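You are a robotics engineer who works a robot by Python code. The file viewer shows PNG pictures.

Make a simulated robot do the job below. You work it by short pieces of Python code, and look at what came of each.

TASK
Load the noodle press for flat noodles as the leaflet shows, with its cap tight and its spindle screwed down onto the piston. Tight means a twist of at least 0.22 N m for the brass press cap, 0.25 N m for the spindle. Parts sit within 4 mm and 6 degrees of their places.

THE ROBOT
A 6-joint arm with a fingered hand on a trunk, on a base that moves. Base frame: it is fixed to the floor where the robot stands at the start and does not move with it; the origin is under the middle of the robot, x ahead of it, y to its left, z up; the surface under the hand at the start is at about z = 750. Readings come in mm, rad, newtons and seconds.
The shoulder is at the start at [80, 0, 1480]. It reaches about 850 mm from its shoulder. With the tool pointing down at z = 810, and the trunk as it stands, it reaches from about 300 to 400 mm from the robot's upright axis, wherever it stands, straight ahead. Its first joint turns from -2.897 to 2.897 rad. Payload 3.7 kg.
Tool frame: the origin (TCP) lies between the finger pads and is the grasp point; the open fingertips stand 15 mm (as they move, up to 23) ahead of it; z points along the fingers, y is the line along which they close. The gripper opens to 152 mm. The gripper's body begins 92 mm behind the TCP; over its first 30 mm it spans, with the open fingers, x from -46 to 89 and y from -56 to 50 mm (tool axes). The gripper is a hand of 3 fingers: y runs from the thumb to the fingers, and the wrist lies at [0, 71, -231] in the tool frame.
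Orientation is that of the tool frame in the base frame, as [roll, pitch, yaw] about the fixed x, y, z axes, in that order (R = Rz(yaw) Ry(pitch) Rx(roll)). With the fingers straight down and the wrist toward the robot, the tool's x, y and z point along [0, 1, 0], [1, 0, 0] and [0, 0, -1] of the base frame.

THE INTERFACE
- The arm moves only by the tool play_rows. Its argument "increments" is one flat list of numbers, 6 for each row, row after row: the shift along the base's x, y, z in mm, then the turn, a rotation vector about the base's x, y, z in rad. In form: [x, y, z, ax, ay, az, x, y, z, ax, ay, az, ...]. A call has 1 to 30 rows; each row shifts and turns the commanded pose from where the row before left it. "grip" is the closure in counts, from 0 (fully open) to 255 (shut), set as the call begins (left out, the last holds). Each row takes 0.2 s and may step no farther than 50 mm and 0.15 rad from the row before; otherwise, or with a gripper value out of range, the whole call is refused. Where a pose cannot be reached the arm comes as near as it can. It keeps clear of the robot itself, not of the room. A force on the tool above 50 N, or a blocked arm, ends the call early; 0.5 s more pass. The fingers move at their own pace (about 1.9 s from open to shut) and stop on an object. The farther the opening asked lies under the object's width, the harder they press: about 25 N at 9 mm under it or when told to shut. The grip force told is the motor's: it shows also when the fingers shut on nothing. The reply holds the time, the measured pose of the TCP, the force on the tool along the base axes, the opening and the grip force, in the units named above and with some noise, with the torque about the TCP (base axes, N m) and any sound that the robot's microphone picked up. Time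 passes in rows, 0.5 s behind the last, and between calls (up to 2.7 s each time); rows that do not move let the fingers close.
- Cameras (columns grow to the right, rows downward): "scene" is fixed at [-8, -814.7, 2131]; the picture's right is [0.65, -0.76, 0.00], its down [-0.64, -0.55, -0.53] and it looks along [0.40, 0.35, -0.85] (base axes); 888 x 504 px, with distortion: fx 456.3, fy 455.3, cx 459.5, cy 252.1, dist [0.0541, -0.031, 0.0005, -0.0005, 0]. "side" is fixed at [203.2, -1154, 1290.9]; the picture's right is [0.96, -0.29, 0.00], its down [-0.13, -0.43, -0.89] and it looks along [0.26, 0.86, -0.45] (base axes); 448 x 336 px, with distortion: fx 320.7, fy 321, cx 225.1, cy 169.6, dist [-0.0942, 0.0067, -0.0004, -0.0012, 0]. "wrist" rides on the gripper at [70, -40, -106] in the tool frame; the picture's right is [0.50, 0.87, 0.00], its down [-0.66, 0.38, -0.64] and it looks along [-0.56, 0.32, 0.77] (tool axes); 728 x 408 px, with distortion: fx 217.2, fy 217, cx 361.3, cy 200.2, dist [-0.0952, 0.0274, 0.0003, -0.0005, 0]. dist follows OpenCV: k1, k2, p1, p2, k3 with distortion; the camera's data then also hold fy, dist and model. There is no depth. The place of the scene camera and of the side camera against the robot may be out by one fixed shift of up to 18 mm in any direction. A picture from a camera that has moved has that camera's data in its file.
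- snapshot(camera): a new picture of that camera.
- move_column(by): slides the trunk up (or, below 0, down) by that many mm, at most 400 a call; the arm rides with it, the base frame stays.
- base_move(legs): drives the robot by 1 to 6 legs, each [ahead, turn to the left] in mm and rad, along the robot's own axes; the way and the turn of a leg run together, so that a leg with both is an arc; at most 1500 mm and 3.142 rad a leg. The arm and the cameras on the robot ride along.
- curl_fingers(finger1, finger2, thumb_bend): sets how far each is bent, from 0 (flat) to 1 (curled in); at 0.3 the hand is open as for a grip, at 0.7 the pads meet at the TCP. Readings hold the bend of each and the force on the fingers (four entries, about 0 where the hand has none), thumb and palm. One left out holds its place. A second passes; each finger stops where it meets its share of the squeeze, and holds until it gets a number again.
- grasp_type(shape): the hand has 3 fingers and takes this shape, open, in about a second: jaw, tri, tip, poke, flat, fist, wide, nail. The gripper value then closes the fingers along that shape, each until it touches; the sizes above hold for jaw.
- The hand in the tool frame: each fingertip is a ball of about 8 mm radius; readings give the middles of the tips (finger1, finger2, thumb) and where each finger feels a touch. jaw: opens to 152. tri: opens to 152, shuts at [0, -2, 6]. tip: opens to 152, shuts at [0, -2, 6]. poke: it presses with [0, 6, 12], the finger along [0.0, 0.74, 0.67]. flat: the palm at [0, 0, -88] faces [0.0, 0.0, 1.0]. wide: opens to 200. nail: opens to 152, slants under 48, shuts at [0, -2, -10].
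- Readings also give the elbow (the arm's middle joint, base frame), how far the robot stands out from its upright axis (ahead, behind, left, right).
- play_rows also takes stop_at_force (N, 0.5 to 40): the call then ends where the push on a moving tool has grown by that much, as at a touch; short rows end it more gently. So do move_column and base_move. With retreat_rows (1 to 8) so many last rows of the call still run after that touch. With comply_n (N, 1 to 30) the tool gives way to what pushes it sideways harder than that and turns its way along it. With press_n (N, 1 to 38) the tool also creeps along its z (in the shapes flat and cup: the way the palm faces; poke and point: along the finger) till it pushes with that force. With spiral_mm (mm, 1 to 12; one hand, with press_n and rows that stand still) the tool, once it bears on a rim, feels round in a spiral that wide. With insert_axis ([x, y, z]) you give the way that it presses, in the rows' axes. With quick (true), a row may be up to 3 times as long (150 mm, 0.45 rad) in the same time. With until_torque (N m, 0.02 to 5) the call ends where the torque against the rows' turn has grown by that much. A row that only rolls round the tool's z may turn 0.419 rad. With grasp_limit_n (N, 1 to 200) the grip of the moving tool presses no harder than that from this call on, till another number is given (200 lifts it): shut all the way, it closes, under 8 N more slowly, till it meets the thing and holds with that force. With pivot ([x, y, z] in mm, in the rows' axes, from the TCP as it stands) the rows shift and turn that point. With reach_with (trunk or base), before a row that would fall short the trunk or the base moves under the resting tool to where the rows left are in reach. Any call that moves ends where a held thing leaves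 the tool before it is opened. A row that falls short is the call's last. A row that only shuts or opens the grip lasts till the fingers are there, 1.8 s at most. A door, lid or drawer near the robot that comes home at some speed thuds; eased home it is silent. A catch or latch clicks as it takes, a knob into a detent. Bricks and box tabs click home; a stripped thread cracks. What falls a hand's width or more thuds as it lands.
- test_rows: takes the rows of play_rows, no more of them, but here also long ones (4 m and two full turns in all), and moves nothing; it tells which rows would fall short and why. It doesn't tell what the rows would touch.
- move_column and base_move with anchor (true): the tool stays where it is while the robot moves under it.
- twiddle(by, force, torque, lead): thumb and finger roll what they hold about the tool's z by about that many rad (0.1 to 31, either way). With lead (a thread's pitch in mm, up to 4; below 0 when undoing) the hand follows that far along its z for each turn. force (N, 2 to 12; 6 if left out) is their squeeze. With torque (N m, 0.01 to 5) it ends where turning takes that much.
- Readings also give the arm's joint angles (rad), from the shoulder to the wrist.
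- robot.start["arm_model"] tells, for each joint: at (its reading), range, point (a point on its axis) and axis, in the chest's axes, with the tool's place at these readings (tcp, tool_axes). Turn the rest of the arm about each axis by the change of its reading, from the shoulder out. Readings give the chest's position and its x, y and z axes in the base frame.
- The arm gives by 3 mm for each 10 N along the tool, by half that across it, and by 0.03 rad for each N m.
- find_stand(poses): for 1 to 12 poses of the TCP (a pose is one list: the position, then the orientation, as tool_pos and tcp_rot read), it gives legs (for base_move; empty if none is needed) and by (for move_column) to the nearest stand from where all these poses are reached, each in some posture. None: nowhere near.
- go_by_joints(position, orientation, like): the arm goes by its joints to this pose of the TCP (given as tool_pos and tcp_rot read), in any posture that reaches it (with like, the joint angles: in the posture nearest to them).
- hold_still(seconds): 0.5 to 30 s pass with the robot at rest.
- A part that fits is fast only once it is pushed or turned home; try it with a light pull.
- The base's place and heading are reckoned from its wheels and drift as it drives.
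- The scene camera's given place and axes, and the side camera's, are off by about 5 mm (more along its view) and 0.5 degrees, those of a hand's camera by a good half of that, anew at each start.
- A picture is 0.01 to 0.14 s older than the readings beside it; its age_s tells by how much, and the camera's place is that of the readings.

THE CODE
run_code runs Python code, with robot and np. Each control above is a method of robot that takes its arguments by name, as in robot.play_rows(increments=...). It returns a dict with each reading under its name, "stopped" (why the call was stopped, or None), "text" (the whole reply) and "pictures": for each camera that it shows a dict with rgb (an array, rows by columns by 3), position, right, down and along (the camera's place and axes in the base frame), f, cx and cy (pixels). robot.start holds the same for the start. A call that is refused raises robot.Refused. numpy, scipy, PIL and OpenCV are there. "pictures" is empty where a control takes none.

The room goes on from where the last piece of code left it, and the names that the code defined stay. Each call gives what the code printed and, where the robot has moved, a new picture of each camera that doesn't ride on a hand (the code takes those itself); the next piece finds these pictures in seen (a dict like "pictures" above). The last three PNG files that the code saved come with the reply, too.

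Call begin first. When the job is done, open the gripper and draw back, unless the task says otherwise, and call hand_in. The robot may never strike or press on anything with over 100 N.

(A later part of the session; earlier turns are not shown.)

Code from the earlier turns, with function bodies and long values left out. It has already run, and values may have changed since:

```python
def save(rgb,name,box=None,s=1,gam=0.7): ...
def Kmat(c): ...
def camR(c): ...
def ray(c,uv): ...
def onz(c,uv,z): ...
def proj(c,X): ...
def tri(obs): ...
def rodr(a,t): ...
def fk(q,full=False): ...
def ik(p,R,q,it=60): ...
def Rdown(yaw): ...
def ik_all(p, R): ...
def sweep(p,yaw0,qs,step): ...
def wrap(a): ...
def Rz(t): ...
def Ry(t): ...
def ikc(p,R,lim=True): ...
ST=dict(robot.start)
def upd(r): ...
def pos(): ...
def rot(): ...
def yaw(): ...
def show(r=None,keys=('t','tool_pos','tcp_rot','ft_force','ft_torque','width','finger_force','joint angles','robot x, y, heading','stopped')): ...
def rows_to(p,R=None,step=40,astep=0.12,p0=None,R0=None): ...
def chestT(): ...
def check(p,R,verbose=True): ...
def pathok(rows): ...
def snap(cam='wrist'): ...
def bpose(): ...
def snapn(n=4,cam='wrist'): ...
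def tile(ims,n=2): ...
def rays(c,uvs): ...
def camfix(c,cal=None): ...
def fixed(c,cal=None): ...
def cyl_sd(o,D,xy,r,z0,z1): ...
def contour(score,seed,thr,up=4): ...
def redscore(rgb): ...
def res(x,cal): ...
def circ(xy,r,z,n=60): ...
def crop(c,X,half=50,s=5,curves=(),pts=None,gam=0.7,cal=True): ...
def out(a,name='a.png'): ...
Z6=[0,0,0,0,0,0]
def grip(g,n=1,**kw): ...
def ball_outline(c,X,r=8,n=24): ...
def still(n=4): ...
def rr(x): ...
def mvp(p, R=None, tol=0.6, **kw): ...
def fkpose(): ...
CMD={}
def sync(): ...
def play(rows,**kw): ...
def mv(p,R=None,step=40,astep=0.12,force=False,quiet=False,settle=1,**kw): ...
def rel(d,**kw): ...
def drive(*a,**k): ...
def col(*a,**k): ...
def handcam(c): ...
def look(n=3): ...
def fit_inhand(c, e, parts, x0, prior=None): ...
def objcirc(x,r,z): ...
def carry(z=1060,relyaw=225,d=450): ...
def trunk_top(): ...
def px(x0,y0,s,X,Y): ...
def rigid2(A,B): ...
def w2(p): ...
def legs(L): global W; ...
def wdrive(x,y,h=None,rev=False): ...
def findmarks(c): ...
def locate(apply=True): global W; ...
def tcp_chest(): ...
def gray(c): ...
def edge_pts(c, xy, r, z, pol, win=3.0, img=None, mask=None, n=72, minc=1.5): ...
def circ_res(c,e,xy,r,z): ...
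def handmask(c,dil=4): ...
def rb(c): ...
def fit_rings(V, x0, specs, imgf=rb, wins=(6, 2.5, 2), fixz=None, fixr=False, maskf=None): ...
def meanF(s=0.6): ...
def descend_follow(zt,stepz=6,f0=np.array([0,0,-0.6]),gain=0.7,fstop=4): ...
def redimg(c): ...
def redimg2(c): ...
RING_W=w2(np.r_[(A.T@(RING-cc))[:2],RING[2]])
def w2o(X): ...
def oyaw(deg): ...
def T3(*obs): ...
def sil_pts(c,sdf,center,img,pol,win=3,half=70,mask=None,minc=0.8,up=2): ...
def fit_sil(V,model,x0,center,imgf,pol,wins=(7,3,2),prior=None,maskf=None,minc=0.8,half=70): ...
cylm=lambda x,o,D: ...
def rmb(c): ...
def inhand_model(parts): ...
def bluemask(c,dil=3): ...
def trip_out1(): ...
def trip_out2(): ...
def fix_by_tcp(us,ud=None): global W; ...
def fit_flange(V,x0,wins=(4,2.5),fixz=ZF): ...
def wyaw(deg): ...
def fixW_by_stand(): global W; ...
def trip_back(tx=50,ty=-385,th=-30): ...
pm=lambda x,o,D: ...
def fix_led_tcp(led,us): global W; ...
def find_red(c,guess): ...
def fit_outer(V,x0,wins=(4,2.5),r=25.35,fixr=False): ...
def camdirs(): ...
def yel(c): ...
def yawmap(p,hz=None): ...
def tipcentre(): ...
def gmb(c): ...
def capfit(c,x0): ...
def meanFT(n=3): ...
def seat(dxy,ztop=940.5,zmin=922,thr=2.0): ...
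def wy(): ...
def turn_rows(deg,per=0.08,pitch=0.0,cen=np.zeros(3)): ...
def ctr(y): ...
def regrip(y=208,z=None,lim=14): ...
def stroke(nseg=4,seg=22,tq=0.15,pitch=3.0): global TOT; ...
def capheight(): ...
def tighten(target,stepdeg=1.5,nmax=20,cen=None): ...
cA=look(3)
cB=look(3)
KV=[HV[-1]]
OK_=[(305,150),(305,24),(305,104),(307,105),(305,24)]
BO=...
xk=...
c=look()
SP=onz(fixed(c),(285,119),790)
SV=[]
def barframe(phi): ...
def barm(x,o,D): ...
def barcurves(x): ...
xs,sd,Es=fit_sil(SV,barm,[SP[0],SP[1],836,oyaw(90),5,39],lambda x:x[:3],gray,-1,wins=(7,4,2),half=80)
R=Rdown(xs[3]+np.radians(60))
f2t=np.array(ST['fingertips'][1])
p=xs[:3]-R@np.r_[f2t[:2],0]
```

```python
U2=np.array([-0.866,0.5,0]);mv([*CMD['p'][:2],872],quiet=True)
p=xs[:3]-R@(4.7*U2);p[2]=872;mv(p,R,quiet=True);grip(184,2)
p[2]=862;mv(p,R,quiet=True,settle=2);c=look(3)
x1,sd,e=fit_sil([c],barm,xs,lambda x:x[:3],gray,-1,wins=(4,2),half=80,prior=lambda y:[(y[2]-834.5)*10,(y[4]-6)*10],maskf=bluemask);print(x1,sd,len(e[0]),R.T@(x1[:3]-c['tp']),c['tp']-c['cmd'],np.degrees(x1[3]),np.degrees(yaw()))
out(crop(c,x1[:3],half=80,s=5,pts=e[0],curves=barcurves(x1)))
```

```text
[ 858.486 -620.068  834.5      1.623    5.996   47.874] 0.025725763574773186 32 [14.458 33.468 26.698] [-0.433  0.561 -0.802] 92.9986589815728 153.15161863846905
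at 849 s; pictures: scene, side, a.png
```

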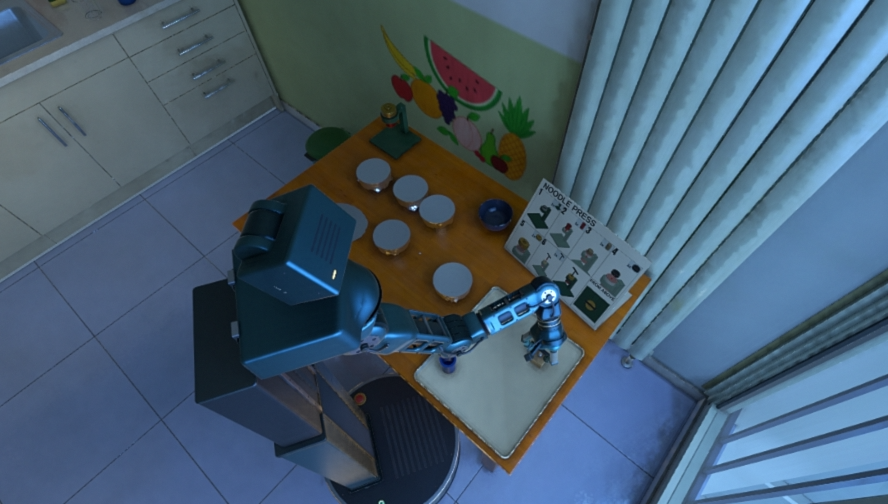

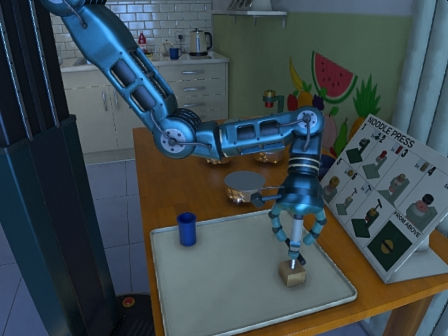

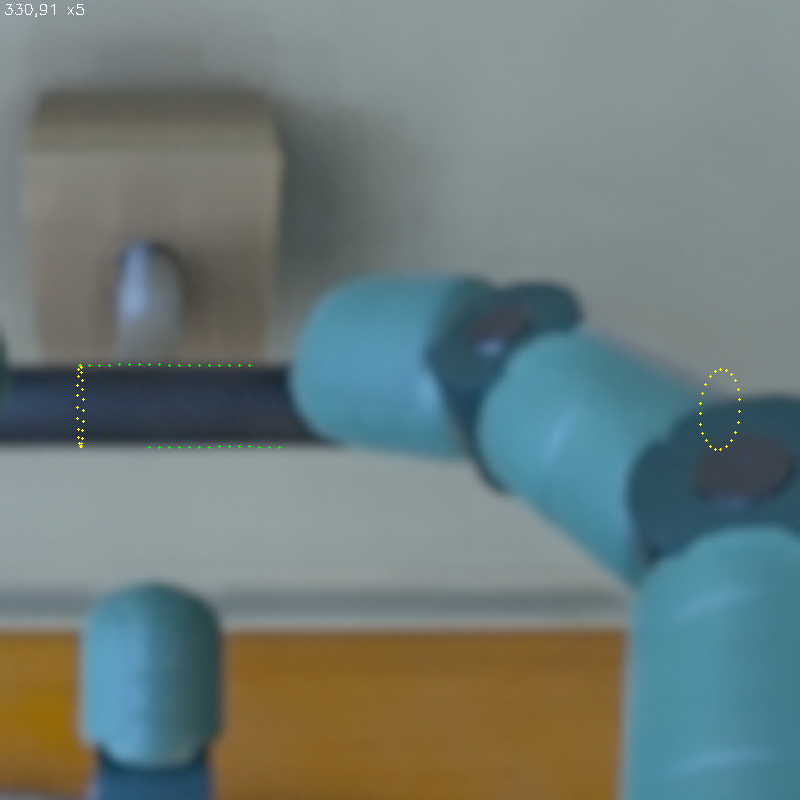

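```python
r=mv([*(CMD['p'][:2]-(R@(0.3*U2))[:2]),841.0],R,step=4,stop_at_force=2.5)
cpre=look(3)
if not r['stopped']:
    grip(205,2);print(ST['fingertips'],ST['finger forces'])
    r=grip(255,5,grasp_limit_n=5);print(r['width'],r['fingertips'],r['finger forces'],r.get('touch'),meanF())
    c1=look(3)
    r=grip(255,4,grasp_limit_n=12);print(r['width'],r['fingertips'],r['finger forces'],r.get('touch'),meanF())
    c2=look(3)
    out(tile([crop(v,(361,165),half=65,s=4) for v in (cpre,c1,c2)],3))
```

```text
t=851.0 | tool_pos=[856.2, -654.8, 839.4] | tcp_rot=[3.142, 0.002, 2.673] | ft_force=[0.2, 0.6, 0.5] | ft_torque=[-0.02, 0.0, -0.01] | width=42.7 | finger_force=0.0 | joint angles=[-0.112, 0.476, 0.0, 1.253, -0.709, -1.756, -1.597] | robot x, y, heading=[399.2, -388.9, -0.484] | stopped=None
[[18.9, 11.0, 5.4], [-19.3, 10.8, 4.8], [-0.6, -21.5, 6.1]] [0.0, 0.0, 0.0, 0.0, 0.0, 0.1]
15.6 [[9.7, 5.7, 5.9], [-16.9, 10.1, 6.1], [-0.3, -14.2, 4.5]] [3.5, 5.2, 0.0, 0.0, 1.9, 0.1] [[4.4, 9.8, 4.9], [-10.1, 6.5, 5.0], [-6.2, -9.4, 4.4]] [0.03 0.21 0.1 ]
15.6 [[8.2, 4.7, 4.4], [-16.1, 8.4, 5.5], [-0.2, -10.1, 2.9]] [7.8, 12.7, 0.0, 0.1, 5.4, 0.1] [[3.4, 6.3, 3.5], [-11.4, 7.1, 4.7], [-5.1, -6.8, 2.6]] [ 0.35 -0.05 -0.42]
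at 856 s; pictures: scene, side, a.png
```

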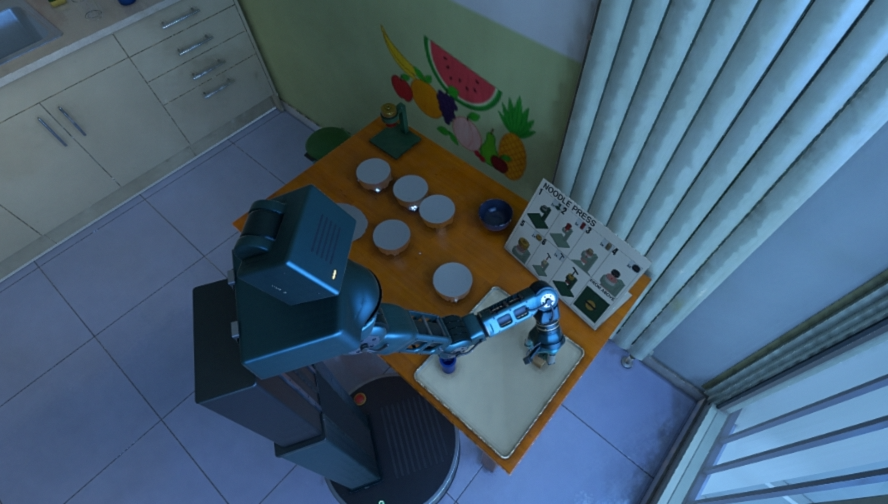

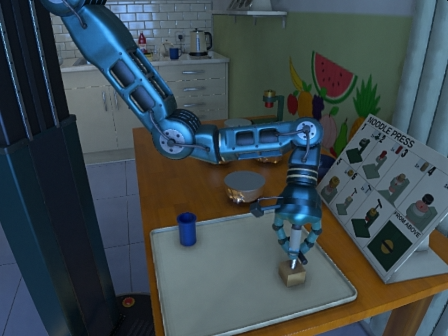

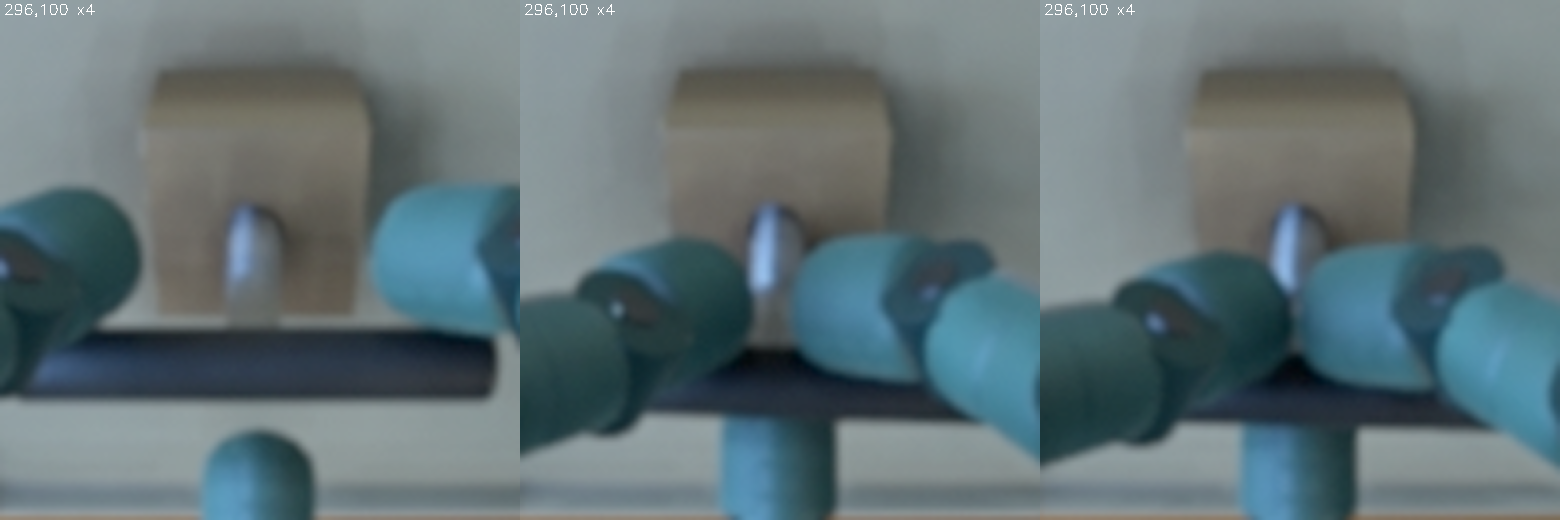

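```python
def curl(f1=None,f2=None,th=None):
    kw={k:float(v) for k,v in (('finger1',f1),('finger2',f2),('thumb_bend',th)) if v is not None}
    return upd(robot.curl_fingers(**kw))
def radii(): return np.round(np.linalg.norm(np.array(ST['fingertips'])[:,:2],axis=1),1)
grip(184,2);sync();c=look(3)
rel([0,0,35],step=8,quiet=True,stop_at_force=3)
for b in ((0.58,0.58,0.58),(0.605,0.62,0.605),(0.605,0.68,0.605),(0.605,0.72,0.605),(0.605,0.76,0.605)):
    r=curl(*b);print(b,r['bend'],r['fingertips'],radii(),r['finger forces'],r['shape'])
curl(0.58,0.58,0.58)
out(tile([crop(v,(361,165),half=65,s=5) for v in (cpre,c)],2))
```

```text
(0.58, 0.58, 0.58) [0.57, 0.57, 0.57] [[28.2, 16.7, 5.9], [-28.8, 15.8, 6.3], [0.2, -33.0, 5.9]] [32.8 32.8 33. ] [0.1, 0.0, 0.1, 0.1, 0.0, 0.0] fingers
(0.605, 0.62, 0.605) [0.6, 0.62, 0.6] [[23.5, 14.1, 6.3], [-20.9, 12.0, 5.3], [0.2, -26.7, 6.0]] [27.4 24.1 26.7] [0.1, 0.0, 0.1, 0.0, 0.0, 0.0] fingers
(0.605, 0.68, 0.605) [0.6, 0.67, 0.6] [[23.5, 14.1, 6.3], [-12.0, 6.8, 7.0], [0.2, -26.7, 6.0]] [27.4 13.8 26.7] [0.0, 0.0, 0.0, 0.0, 0.0, 0.0] fingers
(0.605, 0.72, 0.605) [0.6, 0.72, 0.6] [[23.5, 14.1, 6.3], [-4.1, 2.2, 2.3], [0.2, -26.7, 6.0]] [27.4  4.7 26.7] [0.0, 0.0, 0.0, 0.1, 0.1, 0.1] fingers
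(0.605, 0.76, 0.605) [0.6, 0.76, 0.6] [[23.5, 14.1, 6.3], [1.5, -0.9, -1.9], [0.2, -26.7, 6.0]] [27.4  1.7 26.7] [0.1, 0.0, 0.0, 0.1, 0.0, 0.0] fingers
at 865 s; pictures: scene, side, a.png
```

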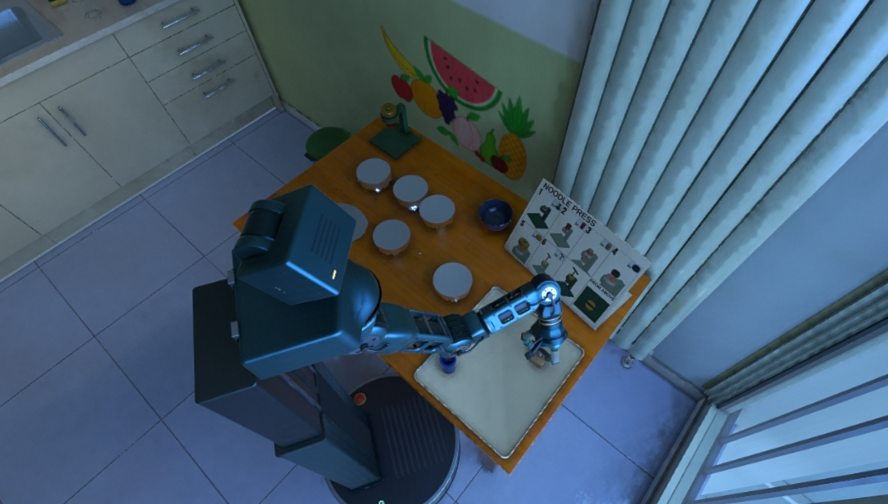

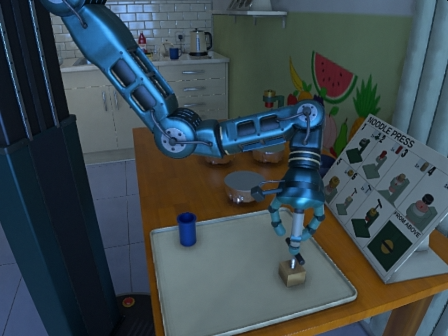

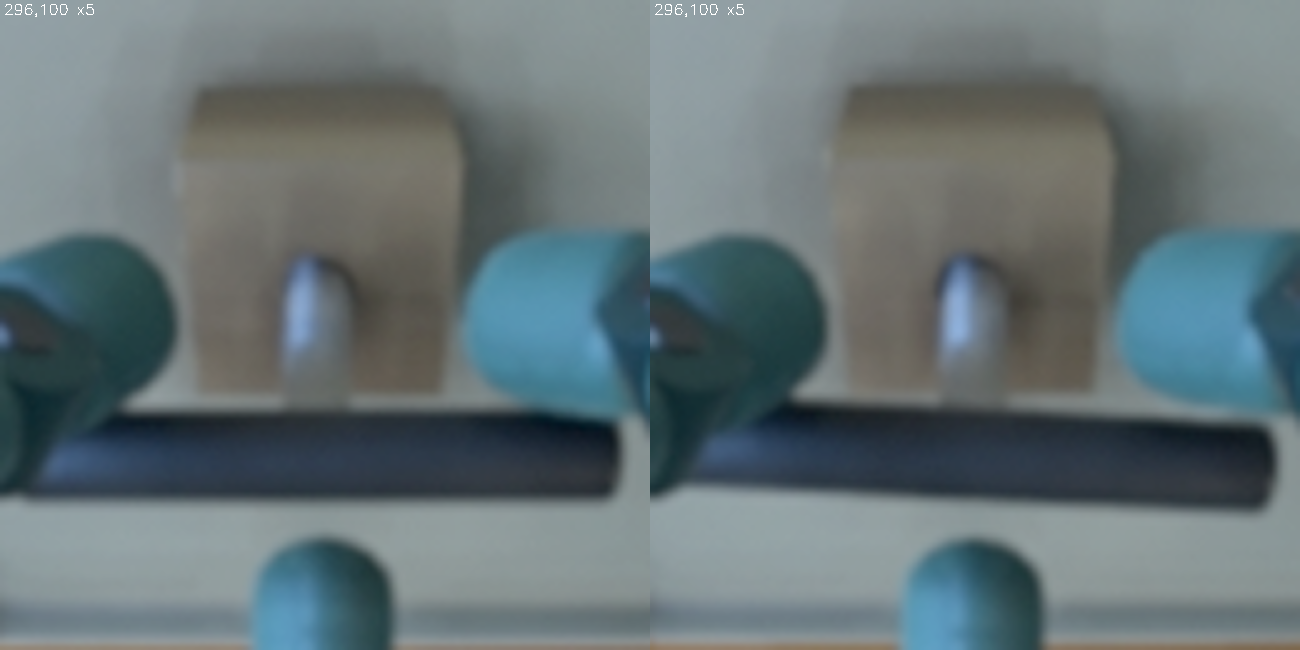

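```python
curl(0.54,0.54,0.54)
R=Rdown(xs[3]+np.radians(60-2.7))
p=CMD['p']+R@(4.6*U2);mv(p,R,quiet=True);p[2]=862;mv(p,R,quiet=True,settle=2)
def bar_in_hand(c,z,x0=(0,0),dphi=0):
    ch=handcam(c);phi0=np.radians(60)+dphi
    x=np.array([x0[0],x0[1],z,phi0,6,39.])
    x1,sd,e=fit_sil([ch],barm,x,lambda x:x[:3],gray,-1,wins=(5,2),half=90,prior=lambda y:[(y[2]-z)*10,(y[4]-6)*10,(y[5]-39)*10,((y[0]-x0[0])*0.5+(y[1]-x0[1])*0.866)*0.3],maskf=bluemask)
    print('bar: along',round(x1[0]*.5+x1[1]*.866,2),'away',round(x1[:2]@U2[:2],2),'angle',round(np.degrees(x1[3])-60,2),'sd',round(sd,2),len(e[0]));return x1,e[0]
c=look(3);x1,e=bar_in_hand(c,862-835)
ims=[crop(handcam(c),(361,165),half=75,s=4,pts=e,curves=barcurves(x1))]
aw_=x1[:2]@U2[:2]
R=Rdown(np.arctan2(R[1,0],R[0,0])-(x1[3]-np.radians(60)))
r=mv([*(CMD['p'][:2]+(R@((aw_+0.3)*U2))[:2]),841.0],R,step=4,stop_at_force=2.5)
cpre=look(3);x1,e=bar_in_hand(cpre,6)
ims.append(crop(handcam(cpre),(361,165),half=75,s=4,pts=e,curves=barcurves(x1)));out(tile(ims,2))
```

```text
bar: along 0.0 away -0.86 angle 0.59 sd 0.05 65
t=869.0 | tool_pos=[860.9, -654.9, 842.6] | tcp_rot=[3.139, -0.004, 2.616] | ft_force=[0.7, -1.0, 0.7] | ft_torque=[0.01, 0.0, -0.04] | width=52.9 | finger_force=0.0 | joint angles=[-0.112, 0.513, 0.0, 1.201, -0.705, -1.784, -1.546] | robot x, y, heading=[399.2, -388.9, -0.484] | stopped=None
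bar: along -0.93 away -1.27 angle -0.07 sd 0.03 64
at 869 s; pictures: scene, side, a.png
```

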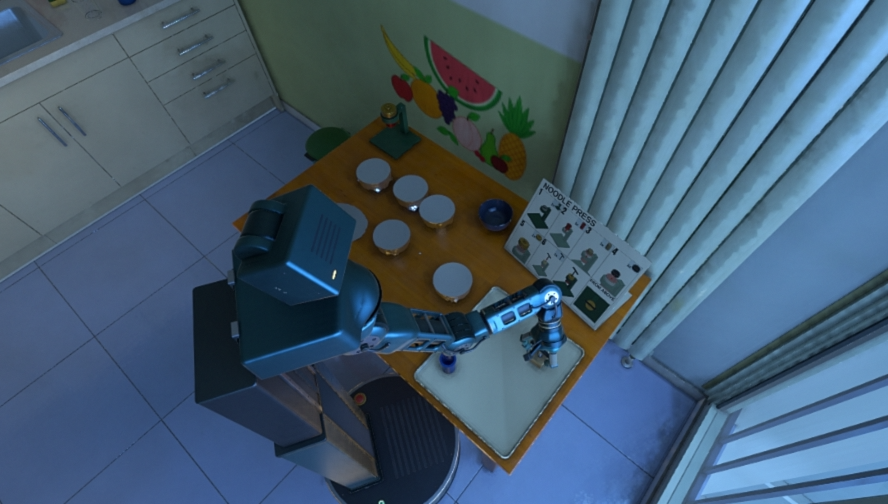

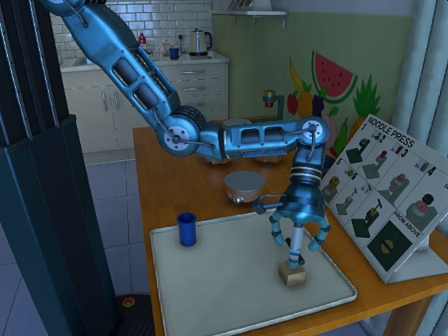

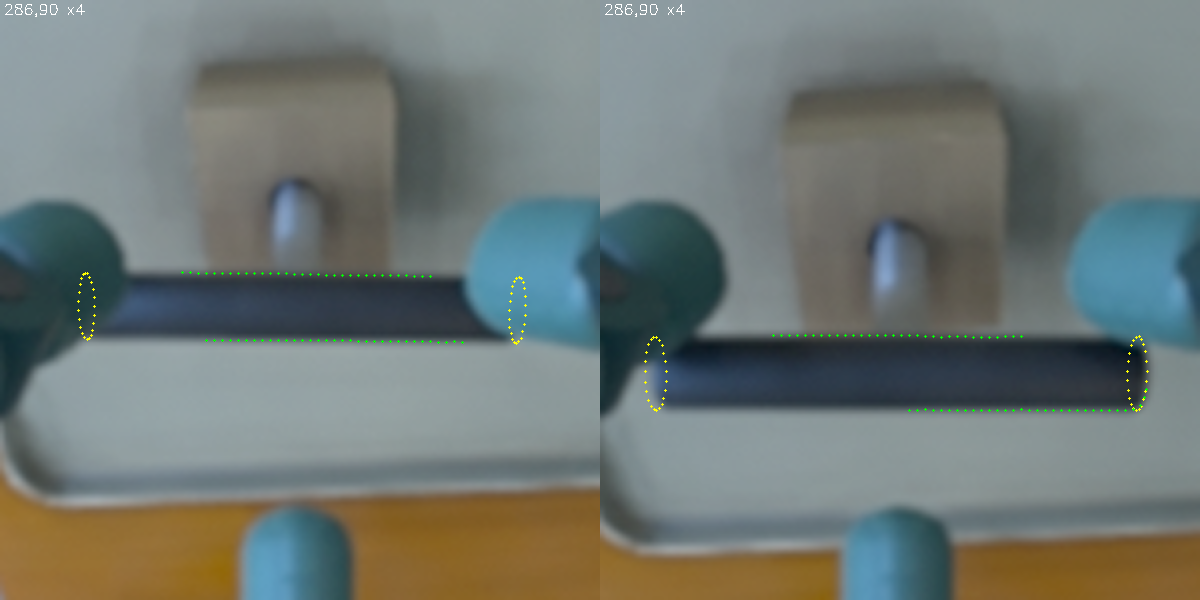

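```python
print(fkpose()[0],CMD['p'])
rt,aw=camdirs();rel(-0.8*rt-0.3*aw+[0,0,-0.6],quiet=True)
cpre=look(3);bar_in_hand(cpre,6)
def st(): print(ST['bend'],ST['fingertips'],radii(),ST['finger forces'],ST.get('touch'),ST['ft_force'])
curl(0.6,0.64,0.6);st()
curl(None,0.67,None);st()
curl(None,0.695,None);st()
c1=look(3);bar_in_hand(c1,6)
out(tile([crop(v,(361,165),half=75,s=4) for v in (cpre,c1)],2))
```

```text
[ 861.696 -656.232  841.452] [ 860.219 -655.679  841.   ]
bar: along -0.38 away -0.58 angle -0.07 sd 0.01 66
[0.6, 0.62, 0.6] [[24.0, 14.4, 5.9], [-19.3, 11.8, 6.3], [0.4, -27.2, 6.2]] [28.  22.6 27.2] [0.0, 0.0, 0.0, 0.0, 0.0, 0.0] [[2.2, 7.1, 4.5], [-12.1, 6.7, 5.3], [-5.6, -7.1, 2.9]] [-0.6, -0.7, -1.5]
[0.6, 0.66, 0.6] [[24.0, 14.4, 5.9], [-13.3, 7.8, 7.2], [0.4, -27.2, 6.2]] [28.  15.4 27.2] [0.2, 0.2, 0.0, 0.0, 0.1, 0.0] [[2.2, 7.1, 4.5], [-12.1, 6.7, 5.3], [-5.6, -7.1, 2.9]] [-0.8, -0.4, 0.1]
[0.6, 0.67, 0.6] [[24.0, 14.4, 5.9], [-10.0, 6.1, 7.7], [0.1, -27.9, 6.1]] [28.  11.7 27.9] [2.4, 4.9, 0.1, 0.0, 2.6, 0.0] [[18.6, 16.9, 7.2], [-4.4, 2.9, 7.2], [-5.6, -23.9, 7.7]] [0.0, 0.0, 0.9]
bar: along 0.0 away -0.82 angle -0.58 sd 0.02 41
at 873 s; pictures: scene, side, a.png
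```

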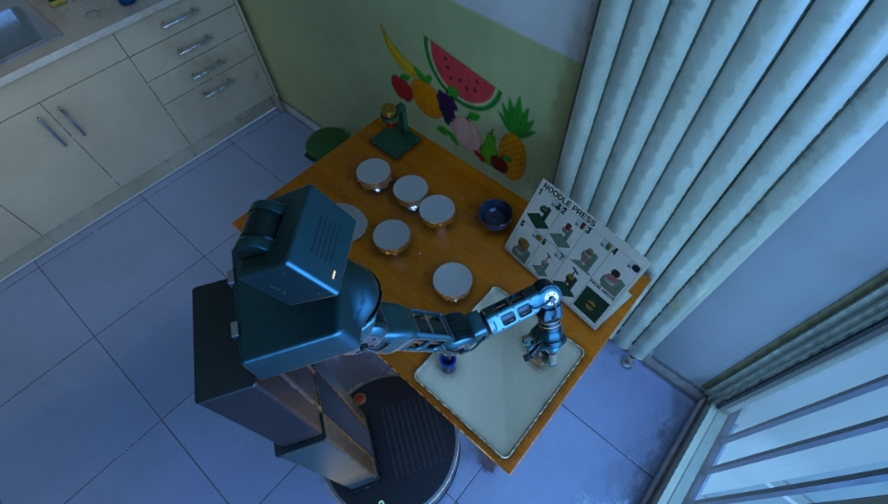

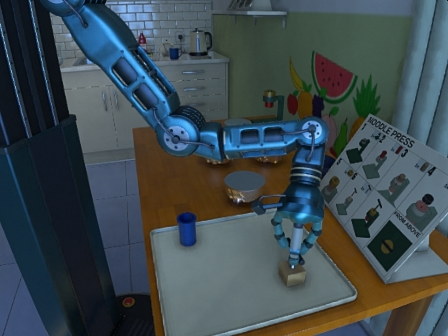

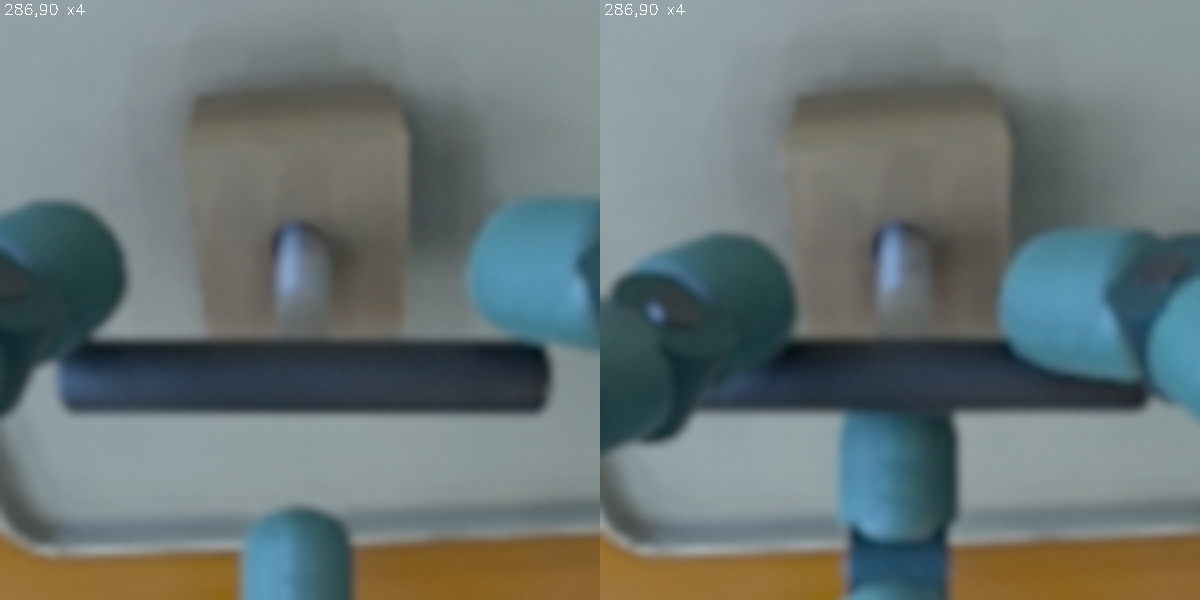

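```python
curl(0.604,0.708,0.604);st()
ims=[crop(look(2),(361,155),half=65,s=4)]
for k in range(5):
    r=rel([0,0,9],step=3,stop_at_force=4,quiet=True);print(CMD['p'][2],meanF(),ST['finger forces'])
    ims.append(crop(look(2),(361,155),half=65,s=4))
    if r['stopped']: break
out(tile(ims,3))
```

```text
[0.6, 0.68, 0.6] [[24.0, 14.4, 5.9], [-10.0, 6.1, 7.7], [0.0, -28.4, 7.2]] [28.  11.7 28.4] [2.5, 5.0, 0.0, 0.1, 2.6, 0.0] [[17.7, 17.0, 6.7], [-4.6, 2.7, 6.6], [-6.3, -24.3, 6.6]] [0.4, 0.5, 1.6]
849.4 [-0.15  0.09 -0.65] [2.2, 4.8, 0.0, 0.0, 2.5, 0.0]
858.4 [-0.07 -0.09 -0.86] [2.4, 4.9, 0.0, 0.0, 2.4, 0.0]
867.4 [ 0.11  0.07 -0.94] [2.3, 4.8, 0.0, 0.0, 2.4, 0.0]
876.4 [ 0.16 -0.06 -0.75] [2.3, 4.8, 0.0, 0.0, 2.5, 0.0]
885.4 [-0.03  0.04 -0.46] [2.3, 4.8, 0.0, 0.0, 2.4, 0.0]
at 882 s; pictures: scene, side, a.png
```

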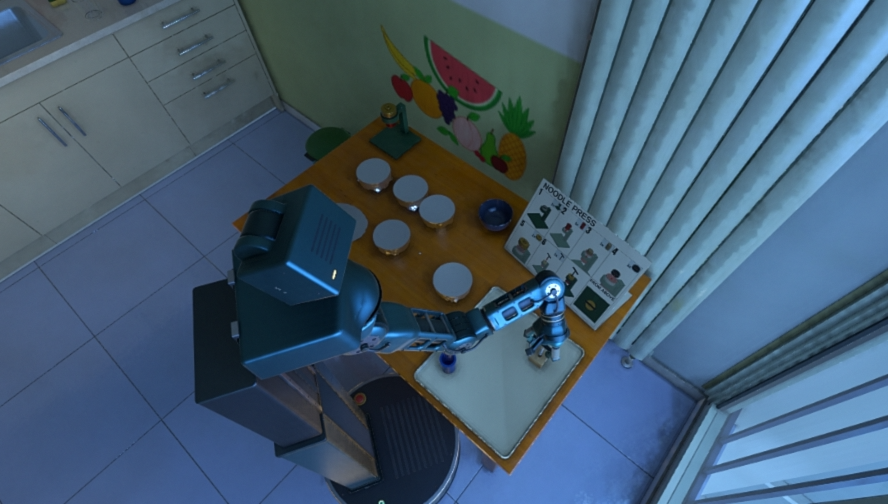

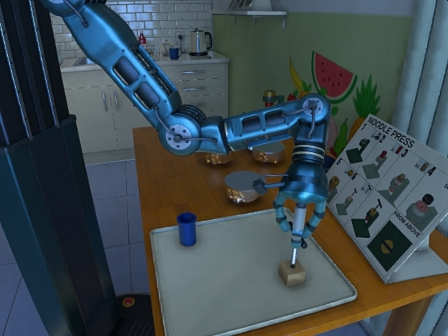

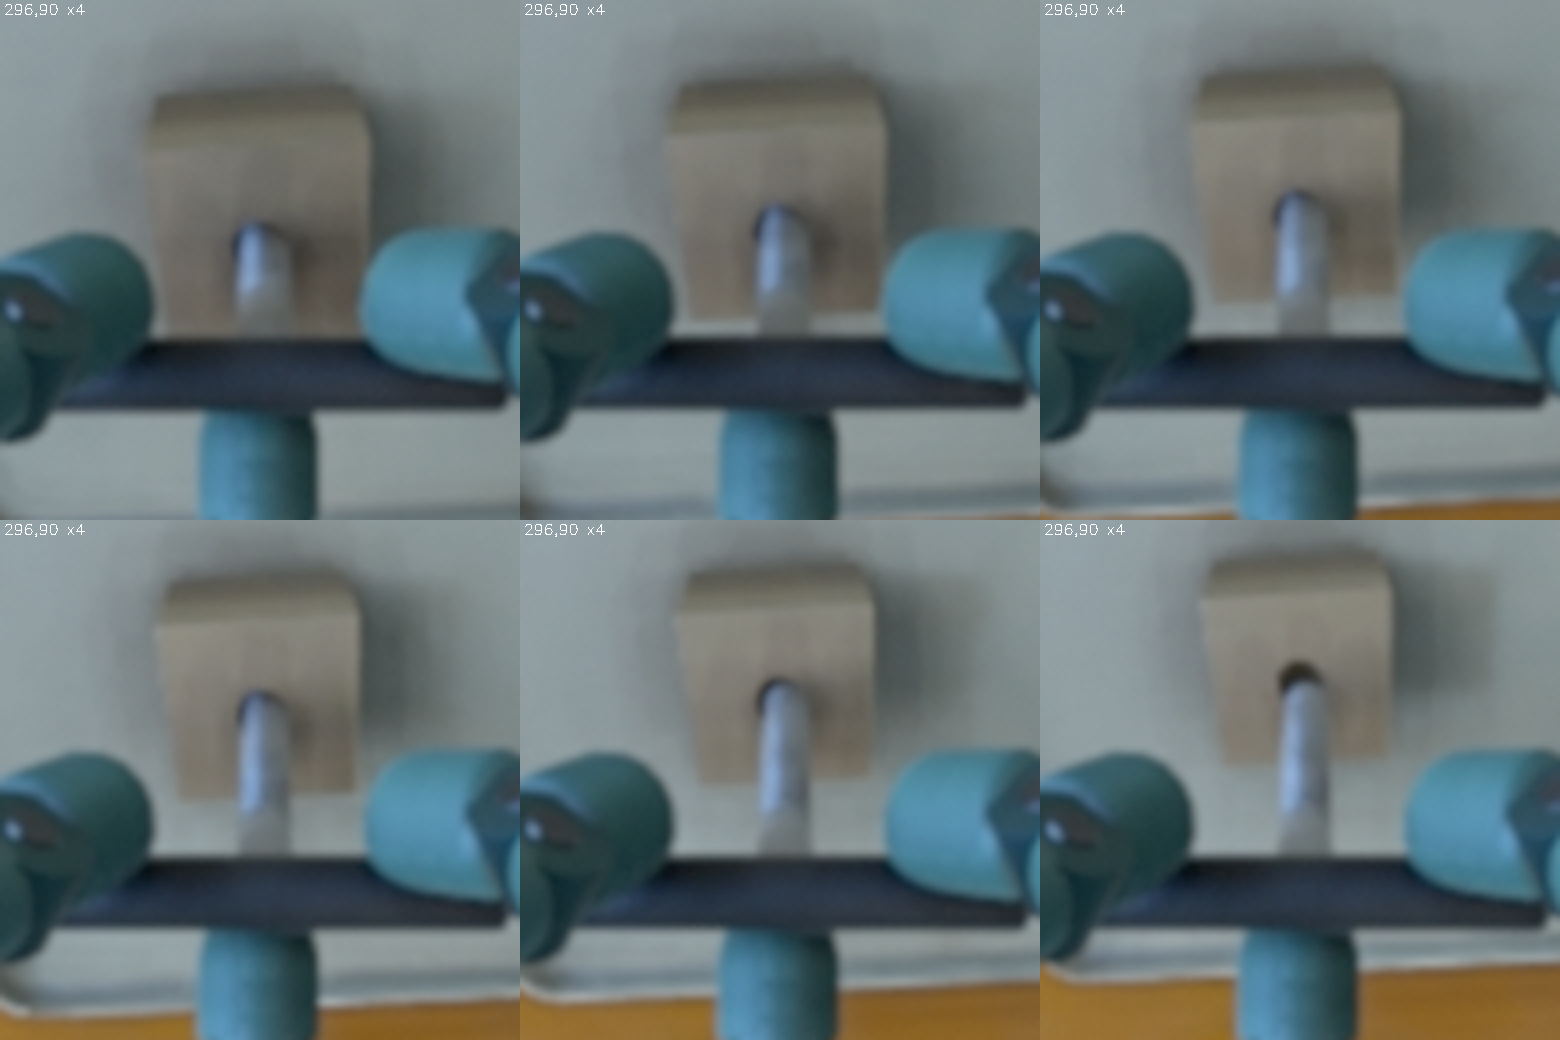

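```python
r=play([Z6],grasp_limit_n=20);curl(0.604,0.708,0.604);st()
rel([0,0,10],quiet=True);rel([-70,30,0],quiet=True,step=20)
cA=look(3)
mv([*CMD['p'][:2],846],step=6,stop_at_force=2,quiet=True)
F0s=meanF(1)
for k in range(14):
    r=play([[0,0,-0.8,0,0,0],Z6],stop_at_force=3);F=meanF()-F0s
    print(round(CMD['p'][2],1),pos()[2],round(fkpose()[0][2],1),F)
    if F[2]>0.6 or r['stopped']: break
cB=look(3);sB=snapn(3,'side')
rel([0,0,60],step=10,quiet=True);cC=look(3);st()
out(tile([crop(v,(361,155),half=50,s=5) for v in (cA,cB,cC)]+[crop(sB,(270,250),half=50,s=5,cal=False)],2))
```

```text
[0.6, 0.68, 0.6] [[24.2, 14.6, 4.3], [-9.5, 5.5, 7.4], [0.0, -27.0, 5.8]] [28.3 11.  27. ] [3.4, 7.5, 0.1, 0.1, 4.1, 0.1] [[18.9, 16.8, 5.5], [-4.5, 3.5, 7.2], [-5.1, -24.0, 7.0]] [0.7, 0.6, -0.9]
Traceback (most recent call last):
  File "code90", line 3, in <module>
    rel([0,0,10],quiet=True);rel([-70,30,0],quiet=True,step=20)
                             ~~~^^^^^^^^^^^^^^^^^^^^^^^^^^^^^^^
  File "code20", line 27, in rel
    def rel(d,**kw): return mv(CMD['p']+np.array(d,float),**kw)
                            ~~^^^^^^^^^^^^^^^^^^^^^^^^^^^^^^^^^
  File "code20", line 23, in mv
    if bad and not force: raise Exception('path: '+bad)
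                          ^^^^^^^^^^^^^^^^^^^^^^^^^^^^^
Exception: path: row 3: limit [-0.113  0.312  0.     1.747 -0.788 -2.04  -1.791]
at 884 s; pictures: scene, side
```

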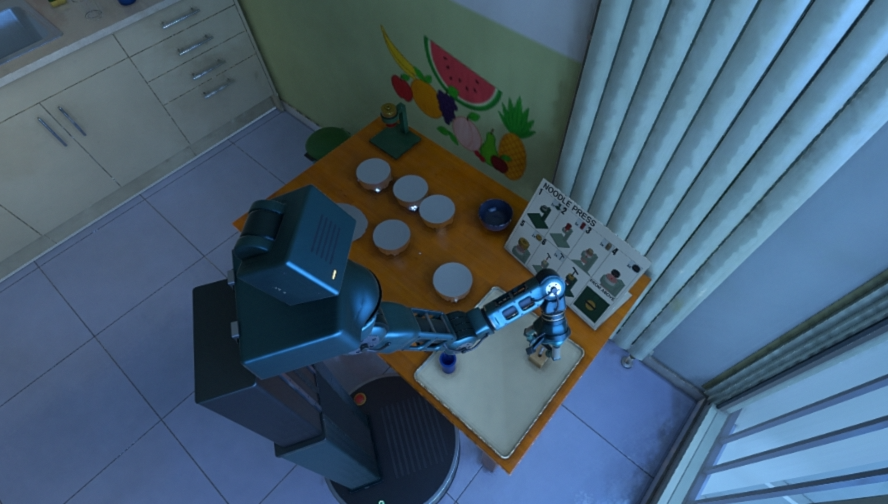

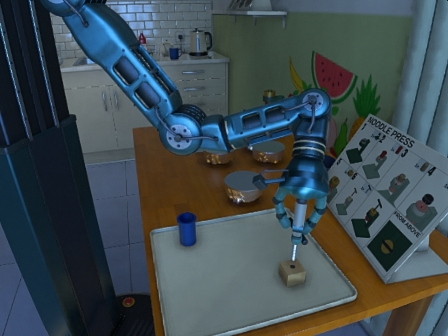

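```python
mv(CMD['p']+[-70,30,0],Rdown(np.radians(185)),quiet=True,step=20,astep=0.08)
cA=look(3)
mv([*CMD['p'][:2],846],step=6,stop_at_force=2,quiet=True)
F0s=meanF(1)
for k in range(14):
    r=play([[0,0,-0.8,0,0,0],Z6],stop_at_force=3);F=meanF()-F0s
    print(round(CMD['p'][2],1),pos()[2],round(fkpose()[0][2],1),F)
    if F[2]>0.6 or r['stopped']: break
cB=look(3);sB=snapn(3,'side');PB_=CMD['p'].copy()
rel([0,0,60],step=10,quiet=True);cC=look(3);st()
def rodline(xy=(0,0),n=12): return [np.c_[np.full(n,xy[0]+s*2.5),np.full(n,xy[1]+s*4.33),np.linspace(12,85,n)] for s in(-1,1)]+[circ(xy,5,85,20)]
out(tile([crop(handcam(v),(361,155),half=50,s=6,curves=rodline()) for v in (cA,cB,cC)]+[crop(sB,(270,250),half=50,s=6,cal=False)],2))
```

```text
845.2 845.0 845.7 [-0.35  0.12 -0.04]
844.4 844.8 845.1 [-0.35  0.06  0.01]
843.6 844.7 844.6 [ 0.17 -0.03 -0.18]
842.8 842.6 842.6 [-0.07  0.12  0.26]
842.0 842.6 842.6 [-0.11  0.1   0.03]
841.2 841.8 841.8 [-0.01  0.5  -0.49]
840.4 841.8 840.9 [0.65 0.08 1.02]
[0.6, 0.68, 0.6] [[24.2, 14.6, 4.3], [-9.5, 5.5, 7.4], [0.0, -27.0, 5.8]] [28.3 11.  27. ] [3.5, 7.6, 0.0, 0.2, 4.0, 0.0] [[19.3, 17.0, 6.2], [-5.5, 3.3, 6.8], [-4.0, -24.0, 6.6]] [-0.1, -0.3, -0.2]
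at 900 s; pictures: scene, side, a.png
```

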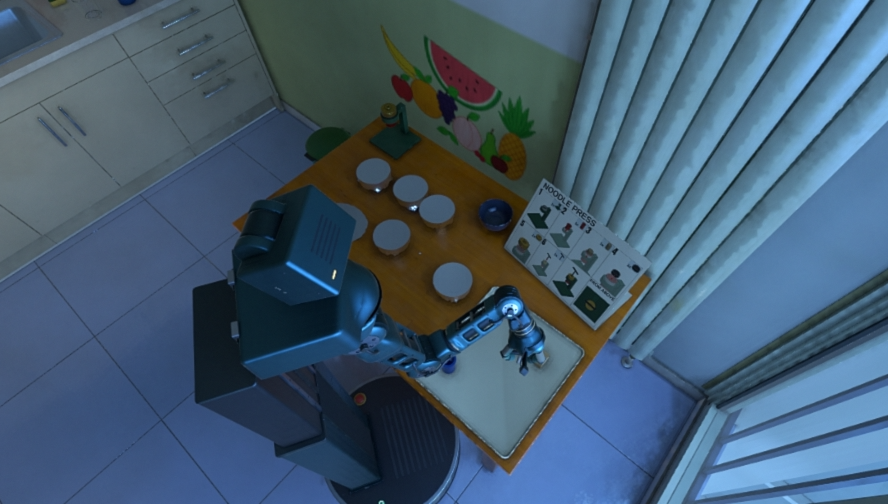

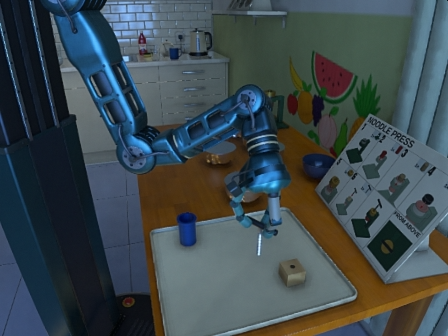

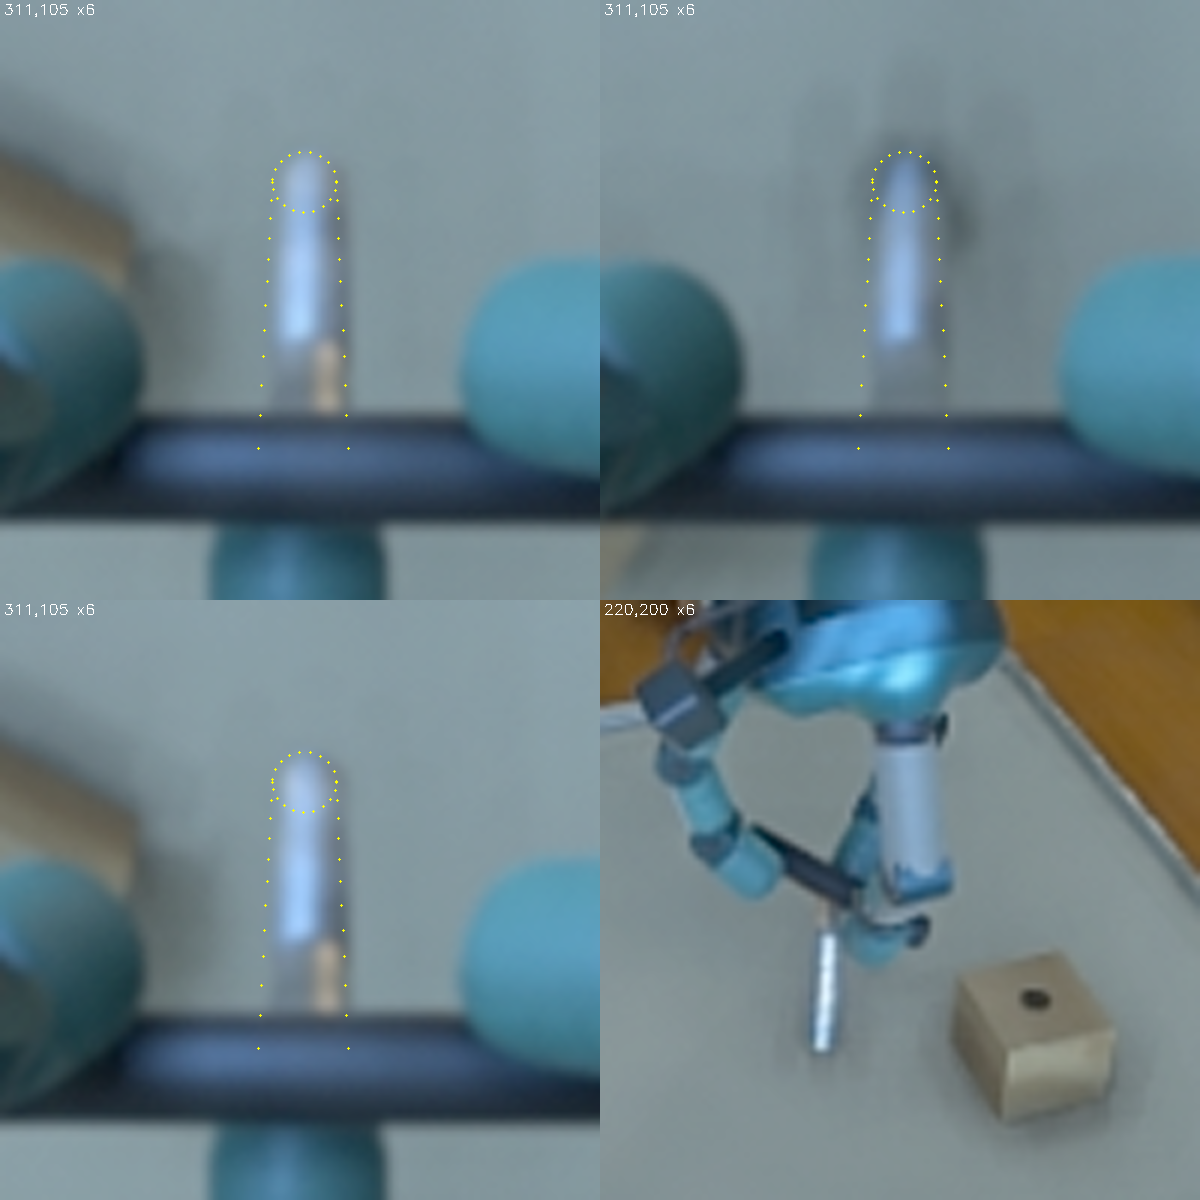

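```python
rel([0,0,30],quiet=True,step=10);trunk_top();carry(z=1070)
trip_out1()
c,m=trip_out2();st()
out(tile([crop(c,w2(tcp_chest()),half=40,s=8,cal=False,curves=[[w2(tcp_chest())]]),crop(handcam(look(2)),(361,155),half=40,s=8,curves=rodline())],2),'b.png')
```

```text
t=903.3 | tool_pos=[790.0, -623.7, 1060.7] | chest position=[396.3, -390.3, 1480.0] | stopped=None
t=904.2 | tool_pos=[794.5, -601.3, 1068.5] | tcp_rot=[3.135, 0.003, -2.832] | ft_force=[1.0, 0.7, -0.6] | ft_torque=[-0.02, 0.02, -0.01] | width=33.4 | finger_force=7.2 | joint angles=[-0.147, 0.211, 0.0, 2.084, -0.55, -1.798, -2.48] | robot x, y, heading=[399.2, -388.9, -0.484] | stopped=None
legs [[-230, 0]] cmd [-134.415 -279.56    -0.538] odo [-132.925 -286.875   -0.528] None width 33.4
legs [[0.0, 2.118], [433.264, 0.0]] cmd [-140.     150.       1.585] odo [-107.856  153.921    1.515] None width 33.4
marks [None, None]
legs [[0.0, 0.013], [538.054, 0.0]] cmd [-120.     690.       1.563] odo [-121.942  697.868    1.562] None width 33.4
marks [array([234.667, 288.667]), array([156.634, 350.938])]
W [-120.971  693.934    1.563] -> [-144.818  666.909    1.593] dist 381.14860309755977
legs [[0.0, -1.21], [436.436, 0.0]] cmd [260.    830.      0.383] odo [266.413 845.131   0.427] None width 33.3
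[None, None]
TCP px [[217.504  24.476]] [[199.441  48.871]]
[0.6, 0.68, 0.6] [[24.2, 14.6, 4.3], [-9.4, 4.7, 6.4], [0.0, -27.0, 5.8]] [28.3 10.5 27. ] [3.3, 7.1, 0.1, 0.0, 3.7, 0.0] [[18.4, 16.5, 6.9], [-4.8, 3.2, 7.1], [-5.0, -23.7, 6.6]] [-0.4, 0.0, -1.0]
at 924 s; pictures: scene, side, b.png
```

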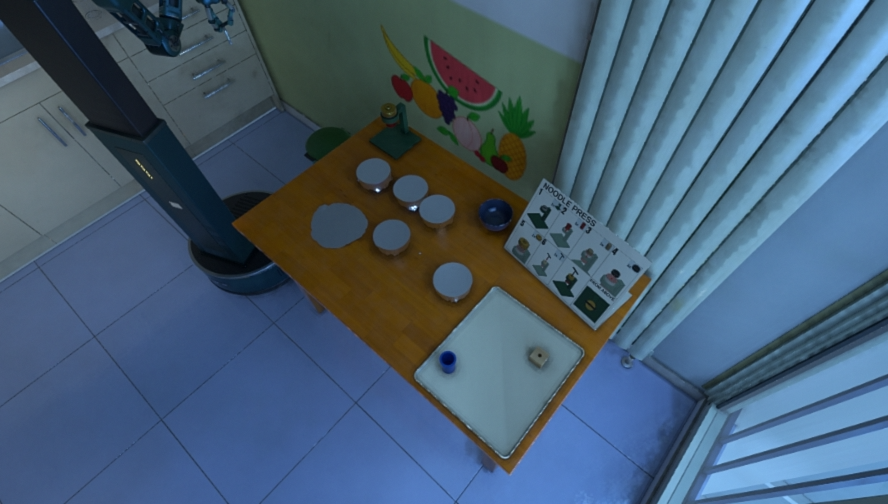

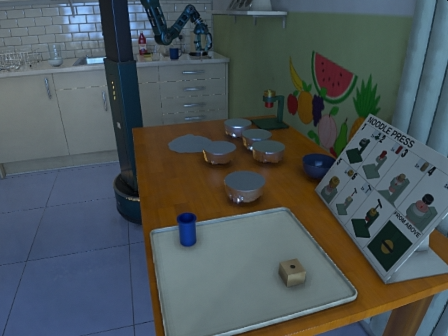

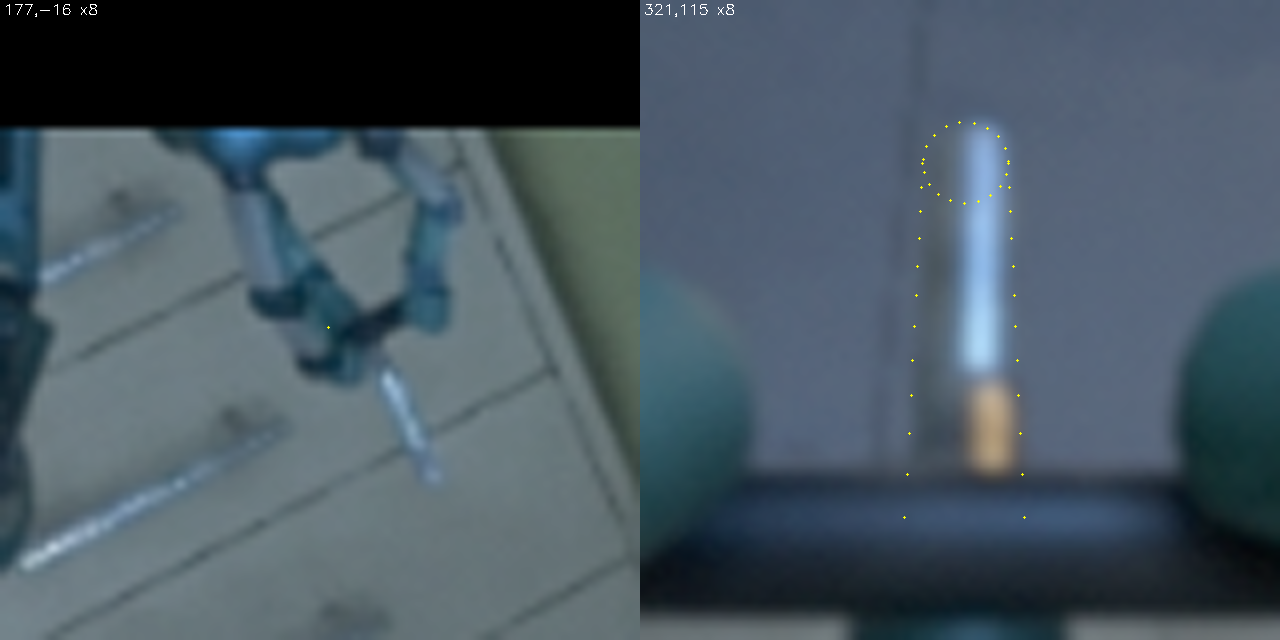

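```python
fix_by_tcp(px(177,-16,8,362,318))
wdrive(478,688,np.radians(-41))
c=look();save(c['rgb'],'a.png',None,2)
u=proj(fixed(c),w2o([RING_W[0],RING_W[1],935]))[0];print(u)
```

```text
tcp seen [ 692.463 1006.004 1070.1  ] pred [ 677.113 1011.927 1070.1  ]
[271.738 835.595   0.391]
legs [[0.0, -1.012], [253.631, 0.0], [0.0, -0.094]] cmd [478.    688.     -0.716] odo [475.234 695.685  -0.692] None width 33.3
[262.477 114.016]
at 929 s; pictures: scene, side, a.png
```

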